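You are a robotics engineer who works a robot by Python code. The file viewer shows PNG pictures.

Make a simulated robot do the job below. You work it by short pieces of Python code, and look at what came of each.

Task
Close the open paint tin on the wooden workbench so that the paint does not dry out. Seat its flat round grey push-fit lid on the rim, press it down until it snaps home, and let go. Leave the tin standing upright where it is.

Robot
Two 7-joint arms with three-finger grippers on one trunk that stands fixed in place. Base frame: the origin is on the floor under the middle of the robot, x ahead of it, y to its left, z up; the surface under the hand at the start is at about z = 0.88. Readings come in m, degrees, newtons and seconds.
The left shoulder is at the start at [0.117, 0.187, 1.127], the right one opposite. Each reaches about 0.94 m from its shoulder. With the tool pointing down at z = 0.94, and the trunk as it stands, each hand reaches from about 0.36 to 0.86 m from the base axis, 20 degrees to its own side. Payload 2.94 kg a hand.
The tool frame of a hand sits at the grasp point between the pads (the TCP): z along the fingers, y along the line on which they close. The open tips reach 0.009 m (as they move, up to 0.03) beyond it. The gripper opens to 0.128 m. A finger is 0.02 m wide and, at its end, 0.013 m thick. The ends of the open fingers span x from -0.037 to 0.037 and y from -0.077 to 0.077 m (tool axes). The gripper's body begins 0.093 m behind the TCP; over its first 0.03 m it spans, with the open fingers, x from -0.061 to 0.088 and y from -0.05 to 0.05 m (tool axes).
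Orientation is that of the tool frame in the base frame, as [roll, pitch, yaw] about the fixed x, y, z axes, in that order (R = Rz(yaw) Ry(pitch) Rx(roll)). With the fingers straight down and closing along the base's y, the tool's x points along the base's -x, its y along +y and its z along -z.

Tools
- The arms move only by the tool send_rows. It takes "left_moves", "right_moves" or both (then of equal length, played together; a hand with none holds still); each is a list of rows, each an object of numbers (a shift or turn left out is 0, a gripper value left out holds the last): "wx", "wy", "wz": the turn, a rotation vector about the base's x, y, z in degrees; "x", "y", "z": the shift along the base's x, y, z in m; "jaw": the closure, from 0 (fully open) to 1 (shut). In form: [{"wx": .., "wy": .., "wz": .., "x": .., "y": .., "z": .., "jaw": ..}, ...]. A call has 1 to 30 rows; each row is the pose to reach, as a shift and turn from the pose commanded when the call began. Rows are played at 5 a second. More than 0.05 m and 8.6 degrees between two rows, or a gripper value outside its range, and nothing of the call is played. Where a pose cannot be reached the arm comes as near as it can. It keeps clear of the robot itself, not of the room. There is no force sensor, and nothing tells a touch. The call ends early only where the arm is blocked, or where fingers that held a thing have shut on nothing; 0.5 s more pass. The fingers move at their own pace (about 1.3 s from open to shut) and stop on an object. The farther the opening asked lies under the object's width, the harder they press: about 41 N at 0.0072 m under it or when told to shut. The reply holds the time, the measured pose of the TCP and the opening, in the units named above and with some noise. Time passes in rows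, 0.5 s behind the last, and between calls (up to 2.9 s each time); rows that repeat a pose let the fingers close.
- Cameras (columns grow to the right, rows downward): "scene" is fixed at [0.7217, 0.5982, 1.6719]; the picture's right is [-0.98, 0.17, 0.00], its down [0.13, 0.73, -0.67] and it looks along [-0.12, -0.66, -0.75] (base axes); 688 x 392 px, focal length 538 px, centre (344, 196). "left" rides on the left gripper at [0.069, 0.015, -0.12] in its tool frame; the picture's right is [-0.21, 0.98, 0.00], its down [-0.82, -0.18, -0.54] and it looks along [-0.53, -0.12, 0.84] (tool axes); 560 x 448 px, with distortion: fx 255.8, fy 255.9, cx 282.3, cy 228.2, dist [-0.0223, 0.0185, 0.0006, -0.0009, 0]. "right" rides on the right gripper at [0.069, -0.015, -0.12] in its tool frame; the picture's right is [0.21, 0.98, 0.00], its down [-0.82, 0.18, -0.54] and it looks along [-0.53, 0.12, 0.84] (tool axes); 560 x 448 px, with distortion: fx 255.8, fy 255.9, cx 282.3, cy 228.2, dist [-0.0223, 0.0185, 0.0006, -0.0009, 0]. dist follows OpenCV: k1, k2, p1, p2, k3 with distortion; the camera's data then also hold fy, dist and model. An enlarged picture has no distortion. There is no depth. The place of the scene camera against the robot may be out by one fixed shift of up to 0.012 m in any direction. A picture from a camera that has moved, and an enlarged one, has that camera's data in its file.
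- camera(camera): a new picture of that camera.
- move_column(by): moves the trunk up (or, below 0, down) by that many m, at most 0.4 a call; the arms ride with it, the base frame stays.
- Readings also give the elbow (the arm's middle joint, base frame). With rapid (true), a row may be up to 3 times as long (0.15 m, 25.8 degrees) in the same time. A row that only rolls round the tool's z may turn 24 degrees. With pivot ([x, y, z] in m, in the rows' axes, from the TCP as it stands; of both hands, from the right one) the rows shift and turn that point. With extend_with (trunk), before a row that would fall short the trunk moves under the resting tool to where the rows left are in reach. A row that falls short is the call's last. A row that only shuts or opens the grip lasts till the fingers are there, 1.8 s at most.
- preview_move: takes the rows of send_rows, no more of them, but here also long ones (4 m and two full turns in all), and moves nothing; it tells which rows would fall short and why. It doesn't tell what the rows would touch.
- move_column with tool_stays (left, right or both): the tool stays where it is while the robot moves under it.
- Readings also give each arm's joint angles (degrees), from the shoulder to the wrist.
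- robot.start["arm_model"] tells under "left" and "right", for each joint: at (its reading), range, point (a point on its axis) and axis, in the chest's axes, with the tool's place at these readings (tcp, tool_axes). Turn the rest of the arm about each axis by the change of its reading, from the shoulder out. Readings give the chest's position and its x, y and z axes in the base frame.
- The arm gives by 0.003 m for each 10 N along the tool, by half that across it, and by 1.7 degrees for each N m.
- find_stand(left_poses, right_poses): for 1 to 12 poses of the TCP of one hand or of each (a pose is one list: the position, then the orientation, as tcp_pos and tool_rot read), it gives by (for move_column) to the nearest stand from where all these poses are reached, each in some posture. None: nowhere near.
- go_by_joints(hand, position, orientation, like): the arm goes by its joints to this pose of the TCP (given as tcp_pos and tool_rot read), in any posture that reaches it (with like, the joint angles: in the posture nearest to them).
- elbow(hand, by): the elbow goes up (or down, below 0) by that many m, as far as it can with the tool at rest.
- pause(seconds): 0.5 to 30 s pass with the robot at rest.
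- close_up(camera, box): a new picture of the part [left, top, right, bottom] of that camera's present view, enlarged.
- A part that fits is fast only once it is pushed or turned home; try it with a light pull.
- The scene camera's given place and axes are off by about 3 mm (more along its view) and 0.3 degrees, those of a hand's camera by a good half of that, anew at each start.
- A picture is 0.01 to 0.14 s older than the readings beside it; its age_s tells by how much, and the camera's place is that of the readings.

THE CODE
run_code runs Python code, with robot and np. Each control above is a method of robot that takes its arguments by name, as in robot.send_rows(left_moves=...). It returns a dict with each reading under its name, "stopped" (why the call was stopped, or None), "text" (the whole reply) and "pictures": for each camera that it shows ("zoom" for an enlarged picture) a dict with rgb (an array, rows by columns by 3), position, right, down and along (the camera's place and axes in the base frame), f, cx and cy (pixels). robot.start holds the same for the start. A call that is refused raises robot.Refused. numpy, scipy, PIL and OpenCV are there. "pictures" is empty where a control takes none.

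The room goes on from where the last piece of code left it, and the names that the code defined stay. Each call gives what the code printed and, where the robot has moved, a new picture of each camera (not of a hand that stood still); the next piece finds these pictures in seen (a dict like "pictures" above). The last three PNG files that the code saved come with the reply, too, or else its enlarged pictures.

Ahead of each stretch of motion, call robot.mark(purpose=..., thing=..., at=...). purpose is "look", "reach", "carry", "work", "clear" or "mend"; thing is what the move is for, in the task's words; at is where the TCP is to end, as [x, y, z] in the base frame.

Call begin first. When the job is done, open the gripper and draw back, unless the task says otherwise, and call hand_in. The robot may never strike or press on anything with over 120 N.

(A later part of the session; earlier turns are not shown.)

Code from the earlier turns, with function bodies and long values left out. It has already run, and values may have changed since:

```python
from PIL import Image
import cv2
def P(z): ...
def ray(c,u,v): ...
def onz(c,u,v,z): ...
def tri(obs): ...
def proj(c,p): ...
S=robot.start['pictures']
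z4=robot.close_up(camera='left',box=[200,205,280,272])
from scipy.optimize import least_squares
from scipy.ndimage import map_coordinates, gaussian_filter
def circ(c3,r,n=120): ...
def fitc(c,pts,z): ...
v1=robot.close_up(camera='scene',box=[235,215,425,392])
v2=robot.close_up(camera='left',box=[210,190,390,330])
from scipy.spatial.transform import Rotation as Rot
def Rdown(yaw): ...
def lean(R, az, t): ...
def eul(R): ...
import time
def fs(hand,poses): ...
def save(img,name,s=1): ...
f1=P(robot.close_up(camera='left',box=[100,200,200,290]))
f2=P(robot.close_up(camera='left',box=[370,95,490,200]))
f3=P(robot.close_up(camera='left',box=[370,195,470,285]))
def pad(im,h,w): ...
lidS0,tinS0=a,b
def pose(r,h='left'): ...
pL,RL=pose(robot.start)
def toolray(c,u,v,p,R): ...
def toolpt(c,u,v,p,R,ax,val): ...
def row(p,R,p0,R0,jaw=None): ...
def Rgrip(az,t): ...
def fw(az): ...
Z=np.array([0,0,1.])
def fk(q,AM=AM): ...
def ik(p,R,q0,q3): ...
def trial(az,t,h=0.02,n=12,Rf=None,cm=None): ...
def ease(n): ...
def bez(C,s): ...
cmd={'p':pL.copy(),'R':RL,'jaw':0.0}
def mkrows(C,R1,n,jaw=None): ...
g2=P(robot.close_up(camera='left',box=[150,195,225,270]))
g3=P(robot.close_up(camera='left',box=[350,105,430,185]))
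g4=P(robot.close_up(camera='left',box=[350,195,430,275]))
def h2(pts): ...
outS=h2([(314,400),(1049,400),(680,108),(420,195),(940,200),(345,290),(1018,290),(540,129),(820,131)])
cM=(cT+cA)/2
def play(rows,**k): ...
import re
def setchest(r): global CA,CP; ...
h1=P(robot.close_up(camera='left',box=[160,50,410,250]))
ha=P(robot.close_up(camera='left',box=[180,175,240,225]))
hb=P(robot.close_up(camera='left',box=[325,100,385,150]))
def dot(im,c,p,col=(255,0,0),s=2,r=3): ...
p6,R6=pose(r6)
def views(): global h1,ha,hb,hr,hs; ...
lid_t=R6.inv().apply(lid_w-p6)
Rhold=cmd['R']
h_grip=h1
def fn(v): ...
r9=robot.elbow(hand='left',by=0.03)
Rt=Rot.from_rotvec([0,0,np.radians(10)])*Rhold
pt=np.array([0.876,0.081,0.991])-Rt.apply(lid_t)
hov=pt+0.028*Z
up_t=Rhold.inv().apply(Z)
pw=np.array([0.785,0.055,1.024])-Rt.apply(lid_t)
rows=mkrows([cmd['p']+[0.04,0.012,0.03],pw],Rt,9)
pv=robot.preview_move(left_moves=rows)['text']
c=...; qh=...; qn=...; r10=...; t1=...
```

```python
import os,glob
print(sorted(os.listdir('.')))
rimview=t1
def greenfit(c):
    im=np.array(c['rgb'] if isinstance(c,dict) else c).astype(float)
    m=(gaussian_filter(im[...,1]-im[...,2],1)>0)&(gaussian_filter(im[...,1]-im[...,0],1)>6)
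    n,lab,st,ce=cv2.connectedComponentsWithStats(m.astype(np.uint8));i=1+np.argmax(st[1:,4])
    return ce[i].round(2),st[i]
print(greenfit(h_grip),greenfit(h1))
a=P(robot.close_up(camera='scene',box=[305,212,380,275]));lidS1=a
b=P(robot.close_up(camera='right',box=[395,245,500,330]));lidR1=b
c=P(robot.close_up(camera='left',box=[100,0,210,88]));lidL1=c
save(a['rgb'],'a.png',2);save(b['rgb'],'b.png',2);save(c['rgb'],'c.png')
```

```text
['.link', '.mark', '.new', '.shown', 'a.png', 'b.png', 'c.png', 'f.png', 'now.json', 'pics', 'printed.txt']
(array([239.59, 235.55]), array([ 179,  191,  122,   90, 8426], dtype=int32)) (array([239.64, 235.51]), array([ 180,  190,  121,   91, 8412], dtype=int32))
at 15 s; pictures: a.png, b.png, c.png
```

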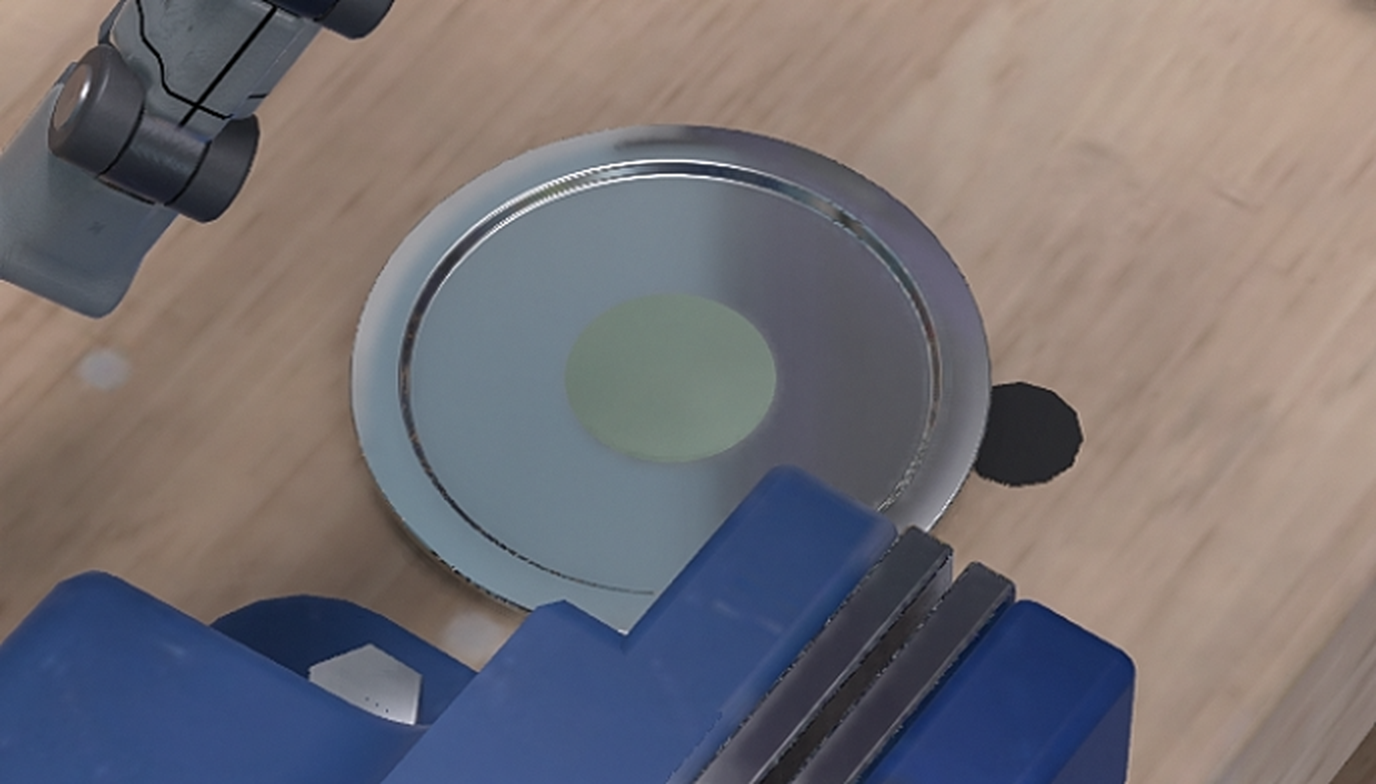

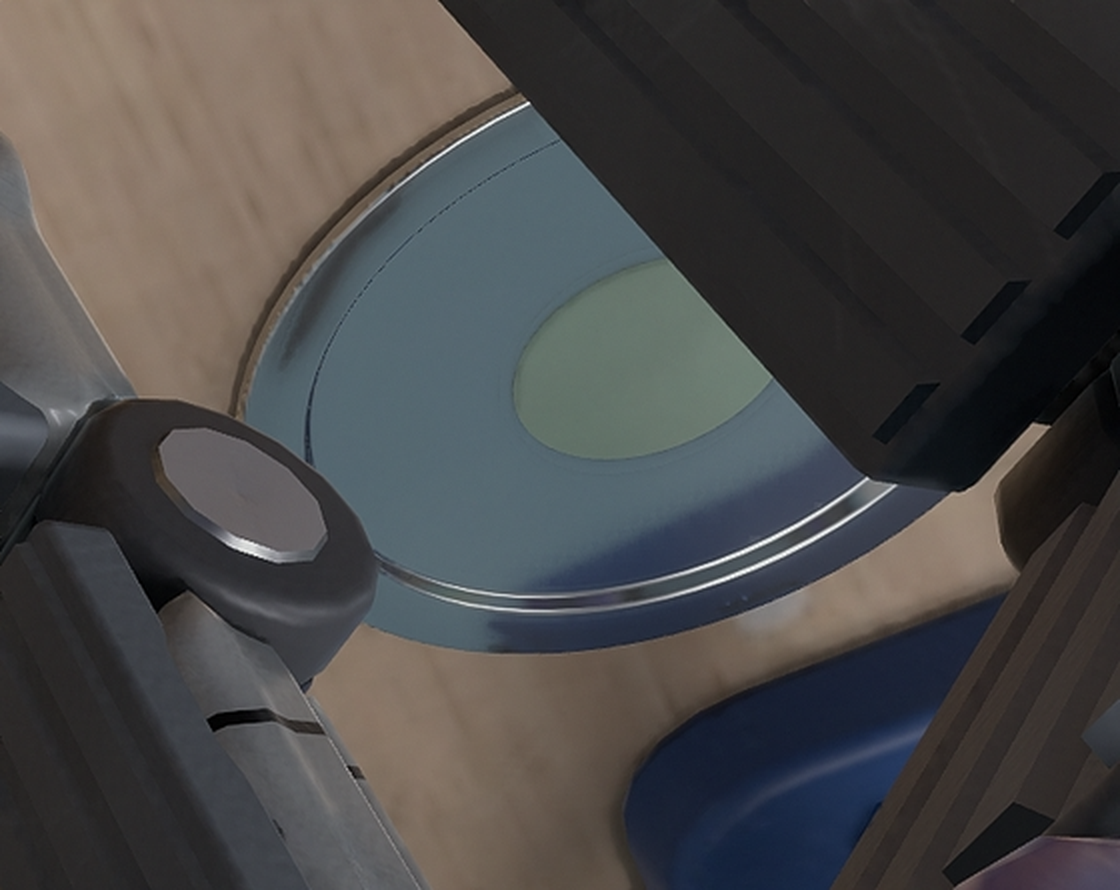

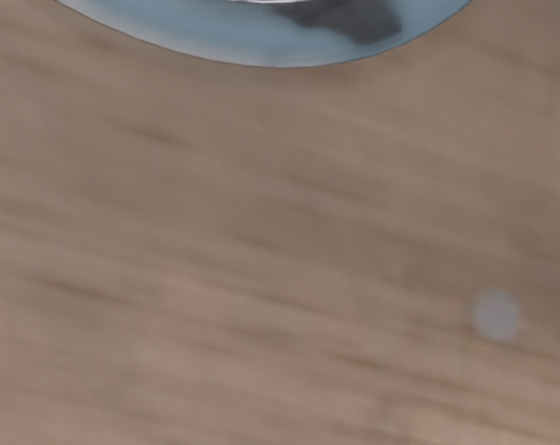

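```python
print(sorted(os.listdir('pics')))
outS1=h2([(349,380),(991,380),(672,124),(440,203),(900,203),(375,285),(965,285),(550,142),(790,143)])
print('lid scene',fitc(lidS1,outS1,0.884),'before',fitc(lidS0,outS,0.884))
rimL=h2([(690,625),(715,655),(760,667),(830,664),(1050,583),(1118,538),(705,580),(760,520),(840,465),(920,428)])
rimS2=h2([(265,445),(750,53),(1080,330),(620,700),(330,262),(500,117),(960,115),(1045,205),(300,565),(420,668),(850,632),(1020,485)])
for z in (0.980,0.984,0.988,0.992):
    print(z,fitc(rimview,rimL,z),fitc(tinS0,rimS2,z))
# nominal mount
def ncam(c):
    d=dict(c);al=np.array([-0.53,-0.118,0.84]);al/=np.linalg.norm(al)
    d['position']=np.array([0.069,0.015,-0.12])
    M=RL.inv();d['right']=M.apply(S['left']['right']);d['down']=M.apply(S['left']['down']);d['along']=M.apply(S['left']['along']);return d
I=Rot.identity();O=np.zeros(3)
for nm,c,uv,x in [('T128',f1,(380,89),.01),('T106',g2,(314,67),.01),('T93',ha,(246,229),.01),('T83',rimview,(38.5,218),.01),('A128',f2,(157,98),.037),('A106',g3,(171,84),.037),('A93',hb,(272,196),.037),('A83',rimview,(405,9),.037),
   ('B128',f3,(170,106),-.017),('B106',g4,(186,91),-.017),('B93',h1,(445,357),-.017),('B83',rimview,(424,252),-.017)]:
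    print(nm,toolpt(ncam(c),*uv,O,I,0,x))
```

```text
['000_left.json', '000_left.png', '000_right.json', '000_right.png', '000_scene.json', '000_scene.png', '001_left.json', '001_left.png', '001_right.json', '001_right.png', '001_scene.json', '001_scene.png', '002_zoom.json', '002_zoom.png', '003_zoom.json', '003_zoom.png', '004_zoom.json', '004_zoom.png', '005_zoom.json', '005_zoom.png', '006_zoom.json', '006_zoom.png', '007_zoom.json', '007_zoom.png', '008_zoom.json', '008_zoom.png', '009_zoom.json', '009_zoom.png', '010_zoom.json', '010_zoom.png', '025_left.json', '025_left.png', '025_right.json', '025_right.png', '025_scene.json', '025_scene.png', '056_left.json', '056_left.png', '056_right.json', '056_right.png', '056_scene.json', '056_scene.png', '087_left.json', '087_left.png', '087_right.json', '087_right.png', '087_scene.json', '087_scene.png', '172_left.json', '172_left.png', '172_right.json', '172_right.png', '172_scene.json', '172_scene.png', '173_zoom.json', '173_zoom.png', '174_zoom.json', '174_zoom.png', '175_zoom.json', '175_zoom.png', '176_zoom.json', '176_zoom.png', '177_zoom.json', '177_zoom.png', '178_zoom.json', '178_zoom.png', '197_left.json', '197_left.png', '197_right.json', '197_right.png', '197_scene.json', '197_scene.png', '208_left.json', '208_left.png', '208_right.json', '208_right.png', '208_scene.json', '208_scene.png', '224_left.json', '224_left.png', '224_right.json', '224_right.png', '224_scene.json', '224_scene.png', '249_left.json', '249_left.png', '249_right.json', '249_right.png', '249_scene.json', '249_scene.png', '264_left.json', '264_left.png', '264_right.json', '264_right.png', '264_scene.json', '264_scene.png', '268_left.json', '268_left.png', '268_right.json', '268_right.png', '268_scene.json', '268_scene.png', '269_zoom.json',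 '269_zoom.png', '270_zoom.json', '270_zoom.png', '271_zoom.json', '271_zoom.png', '272_zoom.json', '272_zoom.png', '273_zoom.json', '273_zoom.png', '274_zoom.json', '274_zoom.png', '276_zoom.json', '276_zoom.png', '277_zoom.json', '277_zoom.png', '278_left.json', '278_left.png', '278_right.json', '278_right.png', '278_scene.json', '278_scene.png', '284_left.json', '284_left.png', '284_right.json', '284_right.png', '284_scene.json', '284_scene.png', '286_left.json', '286_left.png', '287_left.json', '287_left.png', '287_right.json', '287_right.png', '287_scene.json', '287_scene.png', '288_zoom.json', '288_zoom.png', '306_left.json', '306_left.png', '306_right.json', '306_right.png', '306_scene.json', '306_scene.png', '310_zoom.json', '310_zoom.png', '311_zoom.json', '311_zoom.png', '312_left.json', '312_left.png', '312_right.json', '312_right.png', '312_scene.json', '312_scene.png', '313_zoom.json', '313_zoom.png', '314_zoom.json', '314_zoom.png', '321_left.json', '321_left.png', '321_right.json', '321_right.png', '321_scene.json', '321_scene.png', '324_left.json', '324_left.png', '324_right.json', '324_right.png', '324_scene.json', '324_scene.png', '326_zoom.json', '326_zoom.png', '327_zoom.json', '327_zoom.png', '328_zoom.json', '328_zoom.png', '335_left.json', '335_left.png', '335_right.json', '335_right.png', '335_scene.json', '335_scene.png', '337_zoom.json', '337_zoom.png', '338_zoom.json', '338_zoom.png', '339_zoom.json', '339_zoom.png', '340_zoom.json', '340_zoom.png', '341_zoom.json', '341_zoom.png', '342_left.json', '342_left.png', '342_right.json', '342_right.png', '342_scene.json', '342_scene.png', '343_zoom.json', '343_zoom.png', '345_zoom.json', '345_zoom.png', '346_zoom.json', '346_zoom.png', '347_zoom.json', '347_zoom.png', '348_zoom.json', '348_zoom.png',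 '349_zoom.json', '349_zoom.png', '350_left.json', '350_left.png', '350_right.json', '350_right.png', '350_scene.json', '350_scene.png', '353_zoom.json', '353_zoom.png', '354_zoom.json', '354_zoom.png', '355_zoom.json', '355_zoom.png', '356_zoom.json', '356_zoom.png', '357_zoom.json', '357_zoom.png', '358_left.json', '358_left.png', '358_right.json', '358_right.png', '358_scene.json', '358_scene.png', '361_zoom.json', '361_zoom.png', '362_zoom.json', '362_zoom.png', '363_right.json', '363_right.png', '364_left.json', '364_left.png', '364_right.json', '364_right.png', '364_scene.json', '364_scene.png', '365_zoom.json', '365_zoom.png', '366_zoom.json', '366_zoom.png', '372_left.json', '372_left.png', '372_right.json', '372_right.png', '372_scene.json', '372_scene.png', '379_left.json', '379_left.png', '379_right.json', '379_right.png', '379_scene.json', '379_scene.png', '382_left.json', '382_left.png', '382_right.json', '382_right.png', '382_scene.json', '382_scene.png', '385_zoom.json', '385_zoom.png', '386_zoom.json', '386_zoom.png', '387_left.json', '387_left.png', '387_right.json', '387_right.png', '387_scene.json', '387_scene.png', '388_zoom.json', '388_zoom.png', '389_zoom.json', '389_zoom.png', '390_zoom.json', '390_zoom.png']
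lid scene (array([0.6241, 0.0144, 0.0469]), np.float64(0.0002)) before (array([0.6019, 0.0198, 0.0468]), np.float64(0.0004))
0.98 (array([0.8987, 0.0894, 0.0572]), np.float64(0.0005)) (array([0.8786, 0.0719, 0.0521]), np.float64(0.0009))
0.984 (array([0.8887, 0.0881, 0.0553]), np.float64(0.0005)) (array([0.8777, 0.0749, 0.0518]), np.float64(0.0009))
0.988 (array([0.8788, 0.0869, 0.0535]), np.float64(0.0005)) (array([0.8768, 0.078 , 0.0515]), np.float64(0.0009))
0.992 (array([0.8688, 0.0856, 0.0516]), np.float64(0.0005)) (array([0.8759, 0.081 , 0.0512]), np.float64(0.0009))
T128 [ 0.01   -0.0645  0.0068]
T106 [ 0.01   -0.0533  0.0165]
T93 [ 0.01   -0.0461  0.0209]
T83 [ 0.01   -0.042   0.0227]
A128 [0.037  0.0636 0.0056]
A106 [0.037  0.0524 0.0147]
A93 [0.037  0.0452 0.0179]
A83 [0.037  0.041  0.0199]
B128 [-0.017   0.0638  0.0064]
B106 [-0.017   0.0528  0.0166]
B93 [-0.017   0.0456  0.0208]
B83 [-0.017   0.0412  0.0222]
at 15 s; pictures: none, as the robot has not moved
```

```python
ims=[np.array(Image.open(f'pics/{n}_left.png').convert('RGB'))[55:235,160:400] for n in (342,350,358,379)]
big=[cv2.resize(i,None,fx=2.5,fy=2.5,interpolation=cv2.INTER_CUBIC) for i in ims]
cL=ncam(S['left'])
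ring=Rhold.inv().apply(circ([0,0,0],0.0469,60))+lid_t
for b_ in big:
    for uv in proj(cL,ring): cv2.circle(b_,(int((uv[0]-160+.5)*2.5),int((uv[1]-55+.5)*2.5)),1,(255,0,0),-1)
save(np.vstack([np.hstack(big[:2]),np.hstack(big[2:])]),'a.png')
print([greenfit(i)[0] for i in ims])
```

```text
[array([106.75, 100.46]), array([106.78, 100.4 ]), array([106.87, 100.3 ]), array([106.82,  99.91])]
at 15 s; pictures: a.png
```

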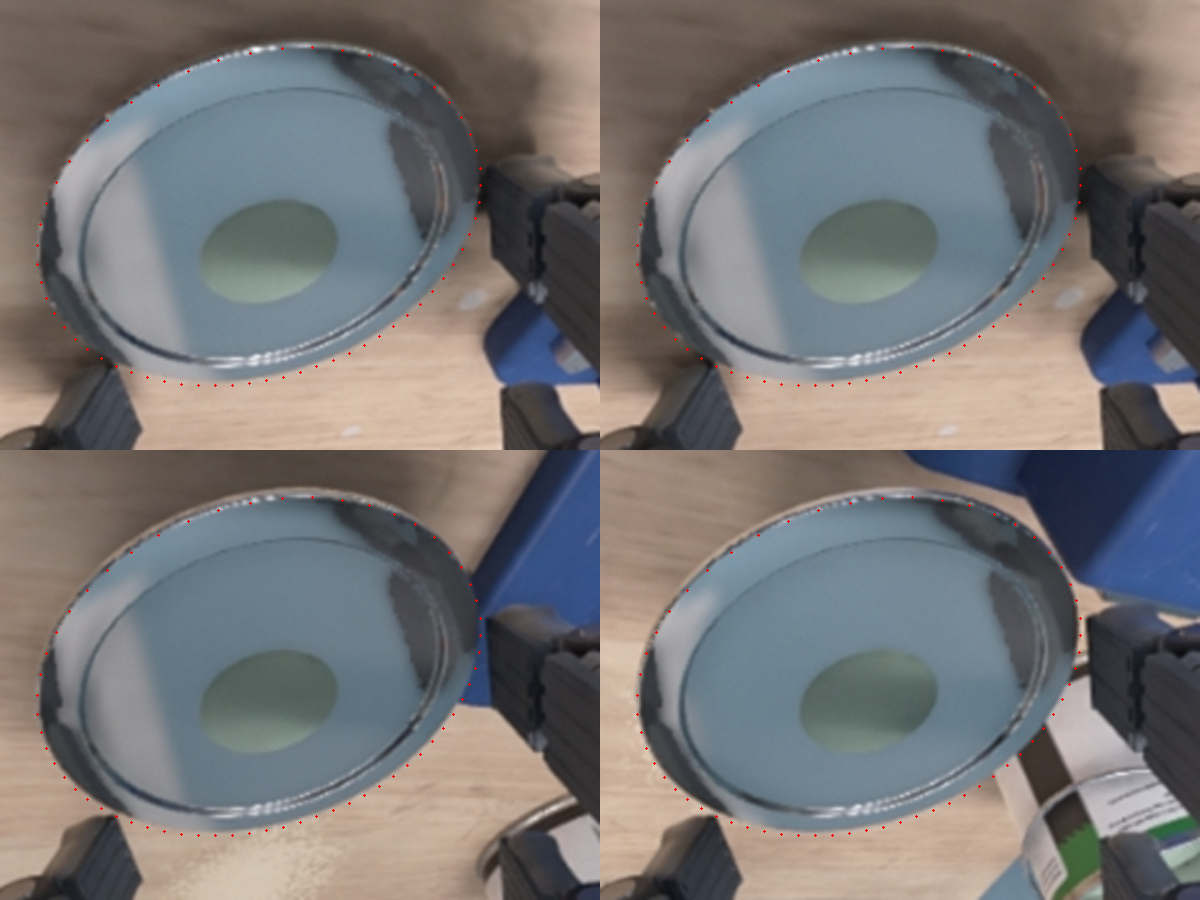

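```python
rng=np.random.default_rng(0)
def stats(t,az,N=25,h=0.022):
    R=Rgrip(az,t);p=np.array([0.876,0.083,0.988+h])+0.010*fw(az)-R.apply(cM)
    w=(R*cmd['R'].inv()).as_rotvec();res=[]
    for k in range(N):
        n=int(rng.integers(8,30));ss=(np.arange(1,n+1)-rng.random())/n;ss[-1]=1
        rows=[row(cmd['p']+(p-cmd['p'])*s,Rot.from_rotvec(w*s)*cmd['R'],cmd['p'],cmd['R']) for s in ss]
        tx=robot.preview_move(left_moves=rows)['text'];m=re.search(r'row ([\d, ]+)\(',tx)
        if m: res.append((n,[round(float(ss[int(i)-1]),2) for i in m.group(1).split(',')]))
    print(t,az,len(res),sorted(res))
    print('    ',[ik(cmd['p']+(p-cmd['p'])*s,Rot.from_rotvec(w*s)*cmd['R'],qn,-100)[0].round(0)[[0,1,3,6]].tolist() for s in (0.5,0.8,1)])
qn=np.array(r10['left_joint angles'])
t0=time.time()
for t,az in ((34,6),(29,6),(29,15),(34,20)): stats(t,az)
print(time.time()-t0)
```

```text
34 6 25 [(8, [1.0]), (8, [1.0]), (9, [1.0]), (9, [1.0]), (10, [1.0]), (11, [1.0]), (13, [0.89]), (14, [0.93]), (16, [0.87]), (17, [1.0]), (19, [0.86]), (20, [0.86]), (20, [1.0]), (21, [0.9]), (21, [0.93]), (22, [0.95]), (23, [0.9]), (23, [1.0]), (25, [0.89]), (26, [0.93]), (26, [1.0]), (26, [1.0]), (26, [1.0]), (28, [0.93]), (29, [1.0])]
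     [[161.0, 54.0, 74.0, -139.0], [158.0, 49.0, 59.0, -148.0], [156.0, 43.0, 45.0, -157.0]]
29 6 25 [(9, [0.8, 1.0]), (9, [0.8, 1.0]), (10, [0.81, 1.0]), (12, [0.89, 1.0]), (13, [0.84, 1.0]), (14, [0.87, 1.0]), (15, [0.84, 1.0]), (15, [0.91, 1.0]), (15, [0.92, 1.0]), (16, [0.74, 0.93, 1.0]), (17, [0.65, 0.83, 1.0]), (17, [0.79, 1.0]), (18, [0.78, 1.0]), (19, [0.81, 1.0]), (20, [0.74, 0.94, 1.0]), (20, [0.82, 1.0]), (21, [0.84, 1.0]), (21, [0.84, 1.0]), (22, [0.81, 0.95, 1.0]), (22, [0.84, 1.0]), (23, [0.81, 0.94, 1.0]), (25, [0.84, 0.96]), (27, [0.84, 0.95]), (27, [0.87, 1.0]), (27, [0.89, 1.0])]
     [[161.0, 53.0, 71.0, -141.0], [158.0, 46.0, 52.0, -153.0], [155.0, 37.0, 30.0, -166.0]]
29 15 25 [(8, [0.67, 1.0]), (9, [0.81, 1.0]), (9, [0.82, 1.0]), (10, [0.8, 1.0]), (11, [0.83, 1.0]), (15, [0.87, 1.0]), (16, [0.72, 0.9, 1.0]), (16, [0.72, 0.91, 1.0]), (17, [0.72, 0.9, 1.0]), (17, [0.76, 1.0]), (17, [0.8, 0.92, 1.0]), (18, [0.79, 1.0]), (19, [0.75, 0.91, 1.0]), (19, [0.79, 1.0]), (21, [0.79, 0.93, 1.0]), (23, [0.75, 0.92, 1.0]), (25, [0.79, 0.95, 1.0]), (26, [0.84, 0.95, 1.0]), (27, [0.82, 0.93, 1.0]), (27, [0.82, 0.93, 1.0]), (28, [0.82, 0.96, 1.0]), (28, [0.86, 0.96, 1.0]), (28, [0.87, 1.0]), (28, [0.87, 1.0]), (29, [0.86, 1.0])]
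     [[161.0, 51.0, 70.0, -137.0], [158.0, 44.0, 49.0, -147.0], [154.0, 32.0, 23.0, -160.0]]
34 20 25 [(8, [0.87, 1.0]), (9, [0.88, 1.0]), (10, [1.0]), (11, [1.0]), (12, [0.9]), (13, [1.0]), (13, [1.0]), (14, [1.0]), (15, [0.87, 1.0]), (16, [0.81, 1.0]), (17, [0.83, 1.0]), (17, [0.85, 1.0]), (20, [0.84, 1.0]), (21, [0.84, 1.0]), (21, [0.9]), (22, [0.93]), (23, [0.9]), (24, [0.89]), (24, [0.92]), (25, [0.87, 1.0]), (25, [0.9]), (26, [0.93]), (26, [0.93]), (27, [0.92]), (29, [0.95])]
     [[161.0, 52.0, 72.0, -132.0], [158.0, 45.0, 55.0, -139.0], [155.0, 37.0, 37.0, -146.0]]
25.506240129470825
at 15 s; pictures: scene
```

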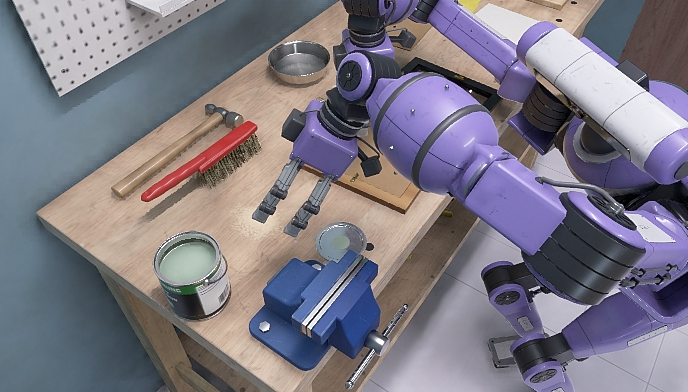

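```python
def sweep(q4,q2,N=14):
    res=[]
    for k in range(N):
        a=np.arange(168-rng.random()*1.2,142,-1.2)
        poses=[fk([q1,q2,-90,q4,-95,60,-120])[:2] for q1 in a]
        w=(poses[0][1]*cmd['R'].inv()).as_rotvec()
        pre=[row(cmd['p']+(poses[0][0]-cmd['p'])*s,Rot.from_rotvec(w*s)*cmd['R'],cmd['p'],cmd['R']) for s in (0.3,0.55,0.75,0.88,0.95)]
        tx=robot.preview_move(left_moves=pre+[row(p,R,cmd['p'],cmd['R']) for p,R in poses])['text'];m=re.search(r'row ([\d, ]+)\(row \d+: ([^;]*)',tx)
        res.append(([round(float(a[int(i)-6]),1) if int(i)>5 else -int(i) for i in m.group(1).split(',')],m.group(2)[:18]) if m else None)
    print(q4,q2)
    for r in res: print('  ',r)
sweep(20,30,8);sweep(35,40,8)
```

```text
20 30
   ([163.2, 158.4, 156.0, 154.8, 153.6, 152.4, 151.2, 150.0, 148.8, 147.6, 146.4, 145.2, 144.0, 142.8], 'the arm would meet')
   ([162.8, 159.2, 155.6, 154.4, 153.2, 152.0, 150.8, 149.6, 148.4, 147.2, 146.0, 144.8, 143.6, 142.4], 'the arm would meet')
   ([163.1, 158.3, 155.9, 154.7, 153.5, 152.3, 151.1, 149.9, 148.7, 147.5, 146.3, 145.1, 143.9, 142.7], 'the arm would meet')
   ([162.4, 157.6, 155.2, 154.0, 152.8, 151.6, 150.4, 149.2, 148.0, 146.8, 145.6, 144.4, 143.2, 142.0], 'the arm would meet')
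   ([162.9, 159.3, 155.7, 154.5, 153.3, 152.1, 150.9, 149.7, 148.5, 147.3, 146.1, 144.9, 143.7, 142.5], 'the arm would meet')
   ([163.6, 158.8, 155.2, 154.0, 152.8, 151.6, 150.4, 149.2, 148.0, 146.8, 145.6, 144.4, 143.2], 'the arm would meet')
   ([163.3, 158.5, 156.1, 154.9, 153.7, 152.5, 151.3, 150.1, 148.9, 147.7, 146.5, 145.3, 144.1, 142.9], 'the arm would meet')
   ([163.0, 158.2, 155.8, 154.6, 153.4, 152.2, 151.0, 149.8, 148.6, 147.4, 146.2, 145.0, 143.8, 142.6], 'the arm would meet')
35 40
   ([156.2, 151.4, 150.2, 149.0, 147.8, 146.6, 145.4, 144.2, 143.0], 'the arm would meet')
   ([157.1, 152.3, 149.9, 148.7, 147.5, 146.3, 145.1, 143.9, 142.7], 'the arm would meet')
   ([155.5, 150.7, 149.5, 148.3, 147.1, 145.9, 144.7, 143.5, 142.3], 'the arm would meet')
   ([156.7, 151.9, 149.5, 148.3, 147.1, 145.9, 144.7, 143.5, 142.3], 'the arm would meet')
   ([157.8, 153.0, 150.6, 149.4, 148.2, 147.0, 145.8, 144.6, 143.4, 142.2], 'the arm would meet')
   ([157.2, 152.4, 150.0, 148.8, 147.6, 146.4, 145.2, 144.0, 142.8], 'the arm would meet')
   ([155.1, 151.5, 150.3, 149.1, 147.9, 146.7, 145.5, 144.3, 143.1], 'the arm would meet')
   ([155.6, 150.8, 149.6, 148.4, 147.2, 146.0, 144.8, 143.6, 142.4], 'the arm would meet')
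at 15 s; pictures: scene
```

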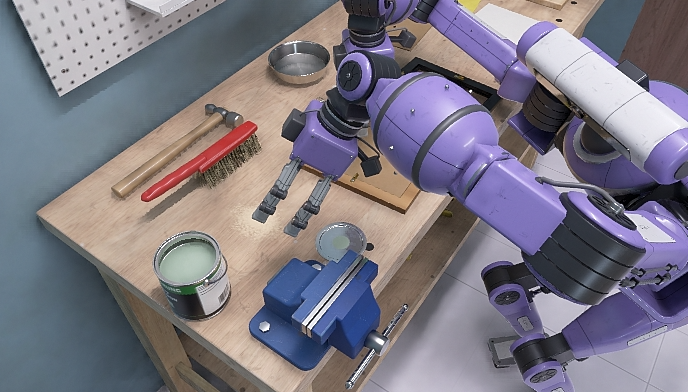

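```python
lr=h2([(375,630),(450,650),(540,654),(650,640),(760,605),(850,560),(940,497),(246,420),(275,325),(330,250),(420,170),(520,107)])
print('lid right cam',fitc(lidR1,lr,0.8835))
foot=np.array([onz(lidR1,u,v,0.8805) for u,v in h2([(640,870),(625,810),(650,750),(700,712),(800,672),(900,632),(1005,595)])]);print(foot.round(4))
print('white',onz(lidR1,386,304,0.8805))
c=robot.camera(camera='right')['pictures']['right']
k=P(robot.close_up(camera='right',box=[440,295,500,365]));save(k['rgb'],'a.png',2)
print('bolt',tri([(lidS1,183,342),(g3,200,355)]),tri([(lidS1,183,342),(P(z4),496,409)]))
print('base top, scene',[onz(lidS1,u,v,z).round(3) for z in (0.892,0.897) for u,v in h2([(215,620),(300,595),(400,630),(470,665)])])
```

```text
lid right cam (array([0.623 , 0.0158, 0.0465]), np.float64(0.0004))
[[0.7051 0.0661 0.8805]
 [0.6947 0.0576 0.8805]
 [0.6837 0.0545 0.8805]
 [0.676  0.0569 0.8805]
 [0.6668 0.0654 0.8805]
 [0.6578 0.0737 0.8805]
 [0.6494 0.0828 0.8805]]
white [0.65739104 0.05545762 0.8805    ]
bolt (array([0.67612508, 0.076592  , 0.90441059]), [0.0016, 0.0016]) (array([0.67629832, 0.07677222, 0.90502416]), [0.0013, 0.0013])
base top, scene [array([0.695, 0.052, 0.892]), array([0.683, 0.05 , 0.892]), array([0.67 , 0.058, 0.892]), array([0.661, 0.066, 0.892]), array([0.696, 0.055, 0.897]), array([0.683, 0.053, 0.897]), array([0.67 , 0.062, 0.897]), array([0.662, 0.069, 0.897])]
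at 15 s; pictures: a.png
```

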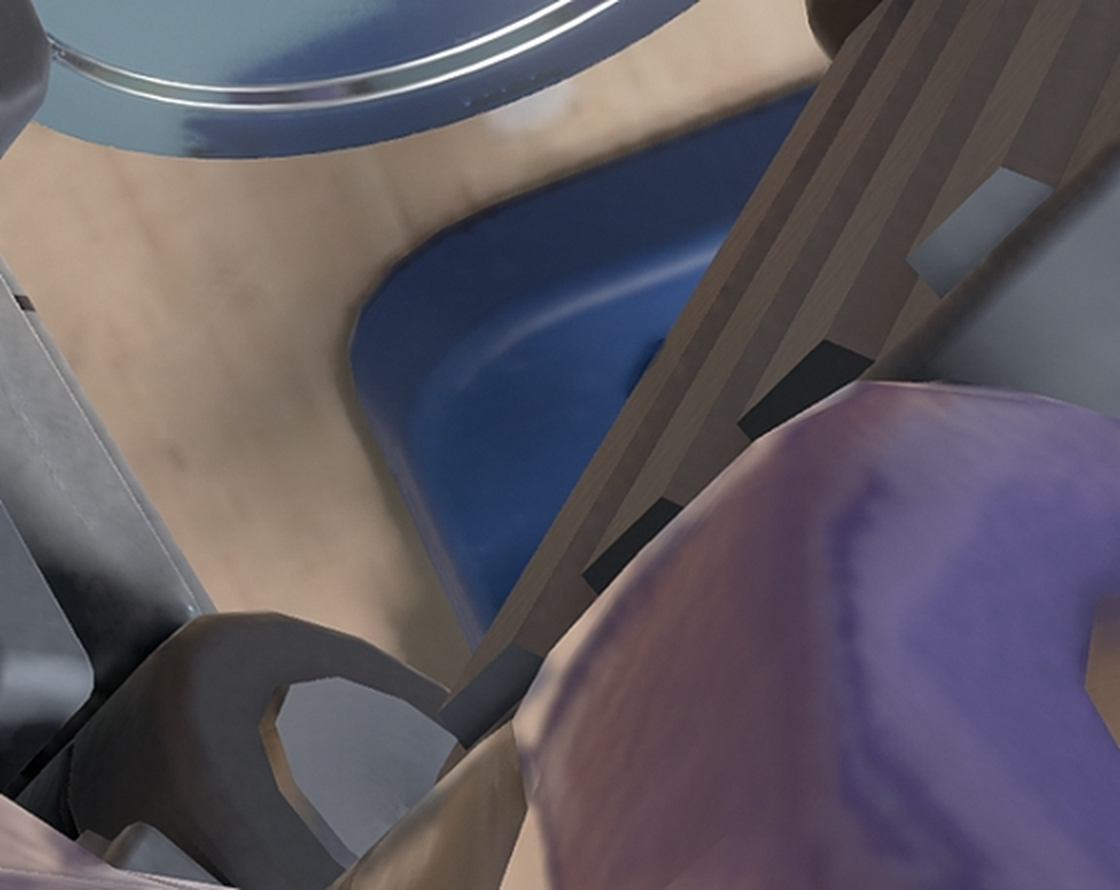

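```python
setchest(r10)
def tipz(w): return float(np.interp(w,[0,0.04,0.083,0.0932,0.1062,0.128],[0.03,0.0295,0.0245,0.0226,0.0182,0.009]))
W=0.093
kT=np.array([0.01,-W/2-0.013,tipz(W)]);kA=np.array([0.037,W/2,tipz(W)])   # lowest corners
fT=np.array([0.01,-W/2,tipz(W)]);kM=(fT+kA)/2
def Rg2(az,t):
    v=kA-kT;off=np.degrees(np.arctan2(v[0],v[1]));return lean(Rdown(180+az-off),az,t)
def fingerpts(w):
    Q=[]
    for xs,sg in (((-.01,.01),-1),((.017,.037),1),((-.037,-.017),1)):
        for x in np.linspace(*xs,5):
            for y in np.linspace(w/2,w/2+.013,3):
                for dz in (0,.01,.03): Q.append([x,sg*y,tipz(w)-dz])
            for dz,y in ((.04,w/2+.02),(.07,w/2+.022),(.11,.05)): Q.append([x,sg*y,tipz(w)-dz])
    for x in (-.061,.088):
        for y in (-.05,.05):
            for z in (-.093,-.123,-.16): Q.append([x,y,z])
    return np.array(Q)
n_=np.array([1,1,0])/2**.5;m_=np.array([-1,1,0])/2**.5
def dbox(Q,lo,hi):
    L=np.stack([Q@n_,Q@m_,Q[:,2]],1);d=np.maximum(np.array(lo)-L,L-np.array(hi))
    return (np.linalg.norm(np.maximum(d,0),axis=1)+np.minimum(d.max(1),0)).min()
print('anvil',tri([(P(v1),265,96),(P(v2),211,318)]))
def clear(p,R,w):
    Q=p+R.apply(fingerpts(w))
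    return np.round([dbox(Q,[0.5176,-0.452,.88],[0.68,-0.33,.900]),dbox(Q,[0.523,-0.433,.88],[0.541,-0.415,.905]),dbox(Q,[0.55,-0.455,.88],[0.63,-0.26,.965]),dbox(Q,[0.528,-0.375,.96],[0.66,-0.30,1.007]),Q[:,2].min()-.88],4)
LID2=np.array([0.6228,0.0163,0.880])
def grasp(az,t,X=0.0095):
    R=Rg2(az,t);v=R.apply(kA-fT);f=np.array([v[1],-v[0],0]);f/=np.linalg.norm(f)
    p=LID2+X*f-R.apply(kM);p[2]=0.880-R.apply(kA)[2];return p,R
for az in (-5,15,30,40,50):
    for t in (24,27): print(az,t,clear(*grasp(az,t),0.093),clear(*grasp(az,t),0.102))
pg,Rg=grasp(40,25);print(pg,eul(Rg),(pg+Rg.apply(fT)).round(4))
pre=pg+[0,0,0.045]
for q3 in (-110,-100,-90,-80): print(ik(pre,Rg,qn,q3)[0].round(0))
qh,c=ik(pre,Rg,qn,-90)
for s in np.linspace(0,1,11):
    p,R,pts=fk(qn+s*(qh-qn));print(round(s,1),p.round(3),clear(p,R,0.083),pts[3].round(2),pts[5].round(2))
```

```text
anvil (array([0.71222907, 0.08144577, 0.94538402]), [0.0015, 0.0015])
-5 24 [0.0019 0.0095 0.0167 0.029  0.    ] [0.0009 0.0071 0.0129 0.0243 0.0023]
-5 27 [0.0044 0.0091 0.0174 0.03   0.    ] [0.0013 0.0069 0.014  0.0256 0.0022]
15 24 [ 0.0013 -0.0017  0.0104  0.0288  0.    ] [0.0045 0.0001 0.0084 0.0246 0.0023]
15 27 [0.0038 0.0002 0.0118 0.0301 0.    ] [0.0069 0.0027 0.0099 0.0259 0.0022]
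30 24 [0.0019 0.0012 0.0131 0.0221 0.    ] [0.0048 0.0062 0.0122 0.0184 0.0023]
30 27 [0.0045 0.0038 0.0147 0.024  0.    ] [0.0075 0.0086 0.0139 0.0188 0.0022]
40 24 [0.0039 0.0109 0.0182 0.0187 0.    ] [0.0064 0.0162 0.018  0.0145 0.0023]
40 27 [0.0067 0.0127 0.0198 0.0192 0.    ] [0.0094 0.0181 0.0198 0.016  0.0022]
50 24 [0.0066 0.0232 0.0257 0.0225 0.    ] [0.0097 0.0282 0.0262 0.0215 0.0023]
50 27 [0.0098 0.024  0.0273 0.0244 0.    ] [0.0129 0.0292 0.0281 0.0241 0.0022]
[0.64210118 0.02529589 0.9108186 ] [173.43407937836082, 24.17602730993046, -155.69796992610011] [ 0.6621 -0.0135  0.8814]
[ 170.   51. -110.   98.  -76.   87.  -82.]
[ 163.   52. -100.   98.  -81.   93.  -80.]
[156.  53. -90.  98. -86. 100. -80.]
[149.  52. -80.  98. -90. 107. -79.]
0.0 [0.715 0.026 1.034] [0.1003 0.0966 0.0353 0.0534 0.1202] [0.42 0.31 1.21] [0.58 0.02 1.23]
0.1 [0.708 0.025 1.024] [0.0902 0.0854 0.0262 0.0434 0.1102] [0.42 0.31 1.21] [0.58 0.01 1.23]
0.2 [0.701 0.024 1.015] [0.0806 0.0756 0.0188 0.0344 0.1006] [0.43 0.3  1.2 ] [0.58 0.   1.22]
0.3 [0.694 0.023 1.006] [0.0717 0.0667 0.0172 0.0279 0.0917] [0.43 0.3  1.2 ] [ 0.58 -0.    1.21]
0.4 [0.686 0.023 0.998] [0.0633 0.0589 0.0168 0.0273 0.0833] [0.44 0.3  1.19] [ 0.58 -0.01  1.21]
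0.5 [0.679 0.023 0.99 ] [0.0566 0.0531 0.0154 0.0295 0.0754] [0.44 0.3  1.19] [ 0.58 -0.01  1.2 ]
0.6 [0.672 0.023 0.982] [0.0512 0.0505 0.0102 0.0306 0.068 ] [0.44 0.29 1.18] [ 0.57 -0.02  1.2 ]
0.7 [0.664 0.023 0.975] [0.0483 0.0487 0.007  0.0313 0.061 ] [0.45 0.29 1.18] [ 0.57 -0.02  1.19]
0.8 [0.657 0.024 0.968] [0.0468 0.0477 0.0058 0.0266 0.0545] [0.45 0.29 1.17] [ 0.57 -0.03  1.18]
0.9 [0.649 0.024 0.962] [0.0454 0.0463 0.0125 0.0228 0.0485] [0.46 0.28 1.17] [ 0.57 -0.03  1.18]
1.0 [0.642 0.025 0.956] [0.0456 0.0437 0.0194 0.0188 0.0428] [0.46 0.28 1.16] [ 0.57 -0.04  1.17]
at 15 s; pictures: none, as the robot has not moved
```

```python
pg,Rg=grasp(46,25)
pre=pg+[-0.006,-0.012,0.055]
qh,c=ik(pre,Rg,qn,-87);print(qh.round(1))
print(np.min([clear(*fk(qn+s*(qh-qn))[:2],0.083) for s in np.linspace(0,1,21)],0))
robot.mark(purpose='mend',thing='lid',at=[float(x) for x in pg])
try:
    r11=robot.go_by_joints(hand='left',position=[float(x) for x in pre],orientation=eul(Rg),like=[float(x) for x in qh])
    print(r11['text']);print(pre.round(4),np.round(eul(Rg),2))
    if r11['stopped']: cmd['p'],cmd['R']=pose(r11)
    else: cmd['p'],cmd['R']=pre.copy(),Rg
    g1=P(robot.close_up(camera='left',box=[170,20,370,180]));save(g1['rgb'],'a.png',2);print(g1['position'],(cmd['p']+cmd['R'].apply([0.069,0.015,-0.12])).round(4))
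except robot.Refused as e: print('refused',e)
```

```text
[154.7  50.2 -87.   95.5 -84.8 104.7 -73.8]
[0.0598 0.0584 0.0175 0.0232 0.0528]
refused it found no way there; nothing moved
at 15 s; pictures: scene
```

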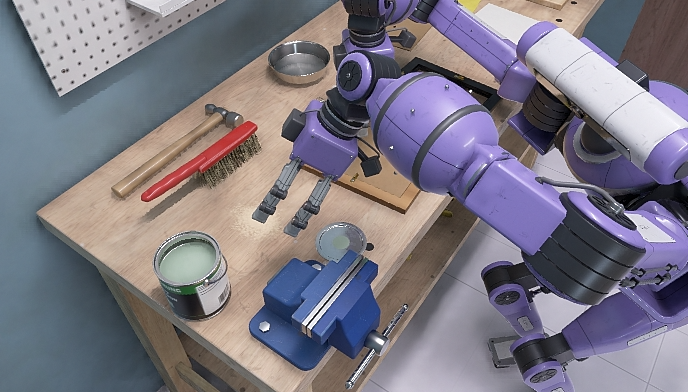

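```python
pre=pg+[0,0,0.012]
rows=mkrows([pg+[0.01,-0.025,0.11],pg+[-0.004,-0.008,0.06],pre],Rg,13,jaw=1-0.102/0.128)
print(np.min([clear(cmd['p']+[rw[a] for a in 'xyz'],Rot.from_rotvec(np.radians([rw['w'+a] for a in 'xyz']))*cmd['R'],0.102) for rw in rows],0))
pv=robot.preview_move(left_moves=rows)['text'];print(pv)
if pv.startswith('every'):
    r11=play(rows);p11,R11=pose(r11)
    g1=P(robot.close_up(camera='left',box=[160,40,410,240]));save(g1['rgb'],'a.png',2);print(g1['position'],(cmd['p']+cmd['R'].apply([0.069,0.015,-0.12])).round(4))
    hs=P(robot.close_up(camera='scene',box=[285,180,405,285]));save(hs['rgb'],'b.png',2)
```

```text
[0.0205 0.0299 0.0191 0.0138 0.0143]
every row is in reach
time_s: 18.1
left_tcp_pos: [0.642, 0.0276, 0.9236]
left_tool_rot: [173.4, 24.2, -149.5]
left_gripper_width: 0.102
left_joint angles: [164.3, 50.4, -107.0, 99.0, -78.8, 88.9, -73.6]
left_elbow: [0.4382, 0.2606, 1.1999]
left joints allow a turn about the tool's z of: [60.0, -240.0]
chest position: [0.1005, 0.0, 0.9854]
cmd [0.6411 0.0273 0.9228] [ 173.43   24.18 -149.7 ]
[ 0.5434 -0.027   1.0063] [ 0.5434 -0.0285  1.0049]
at 18 s; pictures: scene, left, a.png, b.png
```

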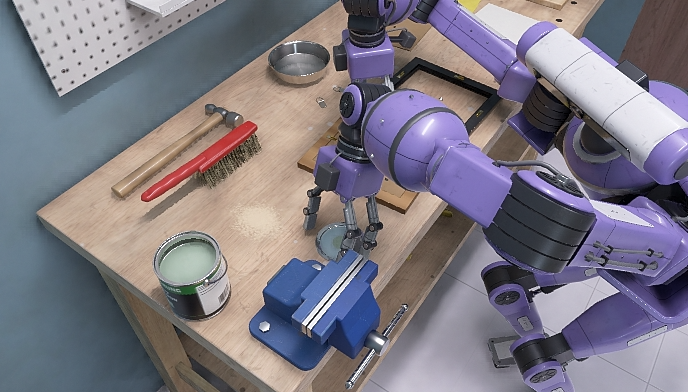

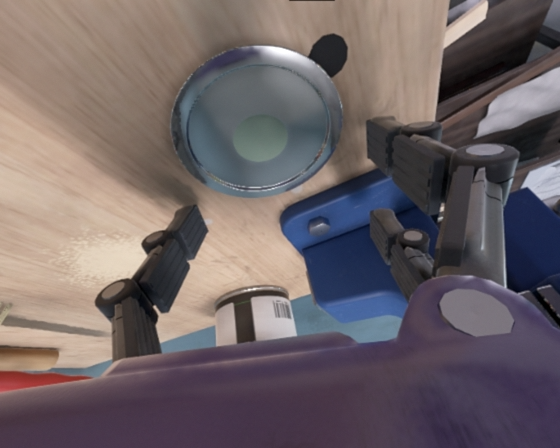

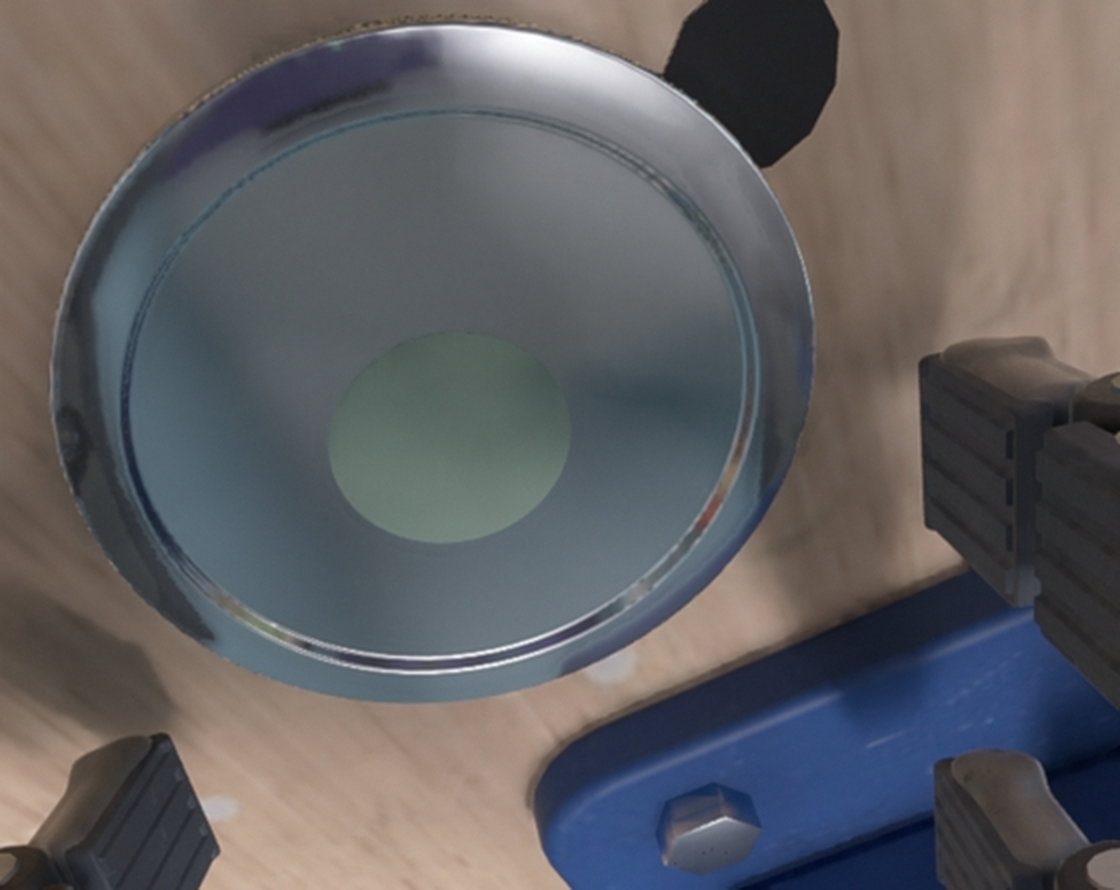

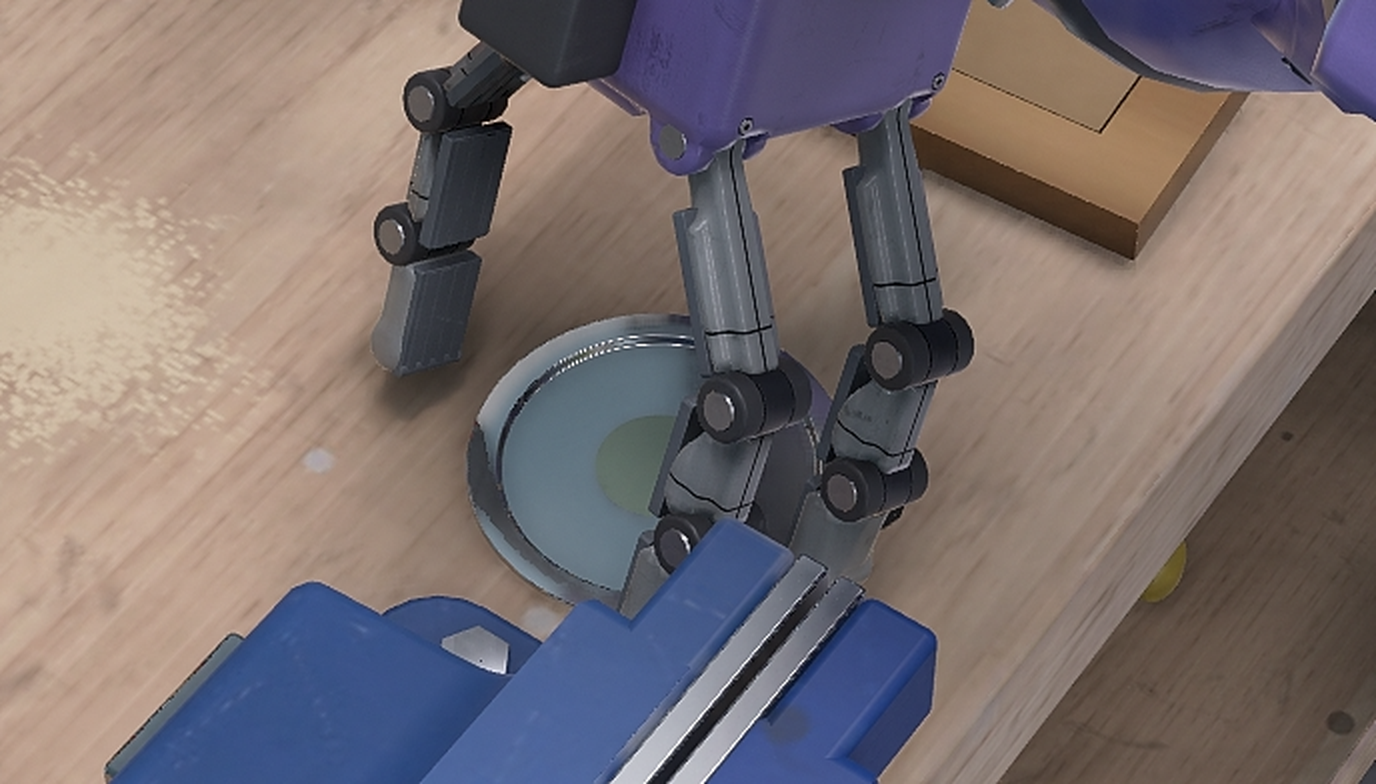

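```python
def fit_tool(c,pts,R,r=0.0467):
    cc=ncam(c);up=R.inv().apply(Z)
    D=np.array([ray(cc,u,v)[1] for u,v in pts]);o=cc['position']
    def f(x):
        Q=o+D*(((x-o)@up)/(D@up))[:,None];return np.linalg.norm(Q-x,axis=1)-r
    s=least_squares(f,[0.03,0,0.02]);return s.x,np.abs(s.fun).max()
outA=h2([(854,330),(835,440),(780,530),(690,607),(550,672),(380,701),(250,682),(130,612),(73,460),(535,101),(300,153),(720,134)])
l1,e=fit_tool(h_grip,outA,R6);print(l1.round(4),e)
outB=h2([(815,340),(795,455),(745,545),(650,635),(550,683),(415,703),(280,681),(170,620),(85,515),(51,390),(100,210),(200,102),(440,22),(620,56),(760,168)])
l2,e=fit_tool(g1,outB,cmd['R']);print(l2.round(4),e)
def rel(l,R):
    v=R.apply(kA-fT);v[2]=0;v/=np.linalg.norm(v);f=np.array([v[1],-v[0],0]);d=R.apply(l-kM)
    return np.round([d@f,d@v,R.apply(l-fT)[2],R.apply(l-kA)[2],R.apply(l-kT)[2]],4)
print('first grip X,Y,top over T face,A,T back',rel(l1,R6))
print('now',rel(l2,cmd['R']))
lw=cmd['p']+cmd['R'].apply(l2);print(lw)
print('at pg',rel(Rg.inv().apply(lw-pg),Rg))
print('thumb',tri([(g1,84,367),(hs,230,180)]),tri([(g1,110,426),(hs,199,188)]),'white',tri([(g1,107,404),(hs,159,230)]),(cmd['p']+Rg.apply([.01,-.051,tipz(.102)])).round(4))
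print('cam axes',Rot.from_matrix(np.array([g1['right'],g1['down'],g1['along']]).T@np.array([ncam(g1)[k] for k in('right','down','along')])).as_euler('xyz',degrees=True))
```

```text
[ 0.0287 -0.0016  0.0161] 0.0007654582244126448
[ 0.0361 -0.0043  0.0265] 0.0003385372174458112
first grip X,Y,top over T face,A,T back [-0.0082 -0.0001  0.0021  0.0027  0.0041]
now [-0.0104 -0.0008 -0.0097 -0.0084 -0.0084]
[0.62277302 0.01510798 0.8836064 ]
at pg [-0.0104 -0.0008  0.0023  0.0036  0.0036]
thumb (array([ 0.66785009, -0.01330623,  0.89816916]), [0.0009, 0.0009]) (array([ 0.68378071, -0.00430776,  0.90639236]), [0.0011, 0.0011]) white (array([ 0.70520634, -0.00143952,  0.88158577]), [0.0011, 0.0011]) [ 0.6666 -0.0139  0.8956]
cam axes [ 173.51990992   24.17359459 -149.36740077]
at 18 s; pictures: none, as the robot has not moved
```

```python
tgt=pg-0.0006*fw(46)+[0,0,-0.0015]
rows=mkrows([tgt],Rg,3)
rows[-1]['jaw']=1-0.0918/0.128
rows.append(dict(rows[-1]))
r12=play(rows);p12,R12=pose(r12)
def views():
    global h1,ha,hb,hs
    h1=P(robot.close_up(camera='left',box=[160,50,410,250]));print(h1['position'],(cmd['p']+cmd['R'].apply([0.069,0.015,-0.12])).round(4),greenfit(h1))
    ha=P(robot.close_up(camera='left',box=[180,175,240,225]))
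    hb=P(robot.close_up(camera='left',box=[325,100,385,150]))
    save(h1['rgb'],'a.png',2)
    save(np.hstack([pad(ha['rgb'],448,560),pad(hb['rgb'],448,560)]),'f.png')
views()
hs=P(robot.close_up(camera='scene',box=[300,215,345,255]));save(hs['rgb'],'b.png',2)
```

```text
time_s: 19.9
left_tcp_pos: [0.6404, 0.0274, 0.9105]
left_tool_rot: [173.6, 24.4, -149.6]
left_gripper_width: 0.0932
left_joint angles: [160.7, 50.8, -103.6, 100.0, -81.5, 90.6, -72.1]
left_elbow: [0.4532, 0.2674, 1.1846]
left joints allow a turn about the tool's z of: [10.0, -240.0]
chest position: [0.0992, -0.0003, 0.9864]
cmd [0.6406 0.0268 0.9093] [ 173.43   24.18 -149.7 ]
[ 0.5417 -0.0284  0.9947] [ 0.5429 -0.0289  0.9914] (array([235.84, 229.5 ]), array([  174,   178,   125,   104, 10151], dtype=int32))
at 20 s; pictures: scene, left, a.png, f.png, b.png
```

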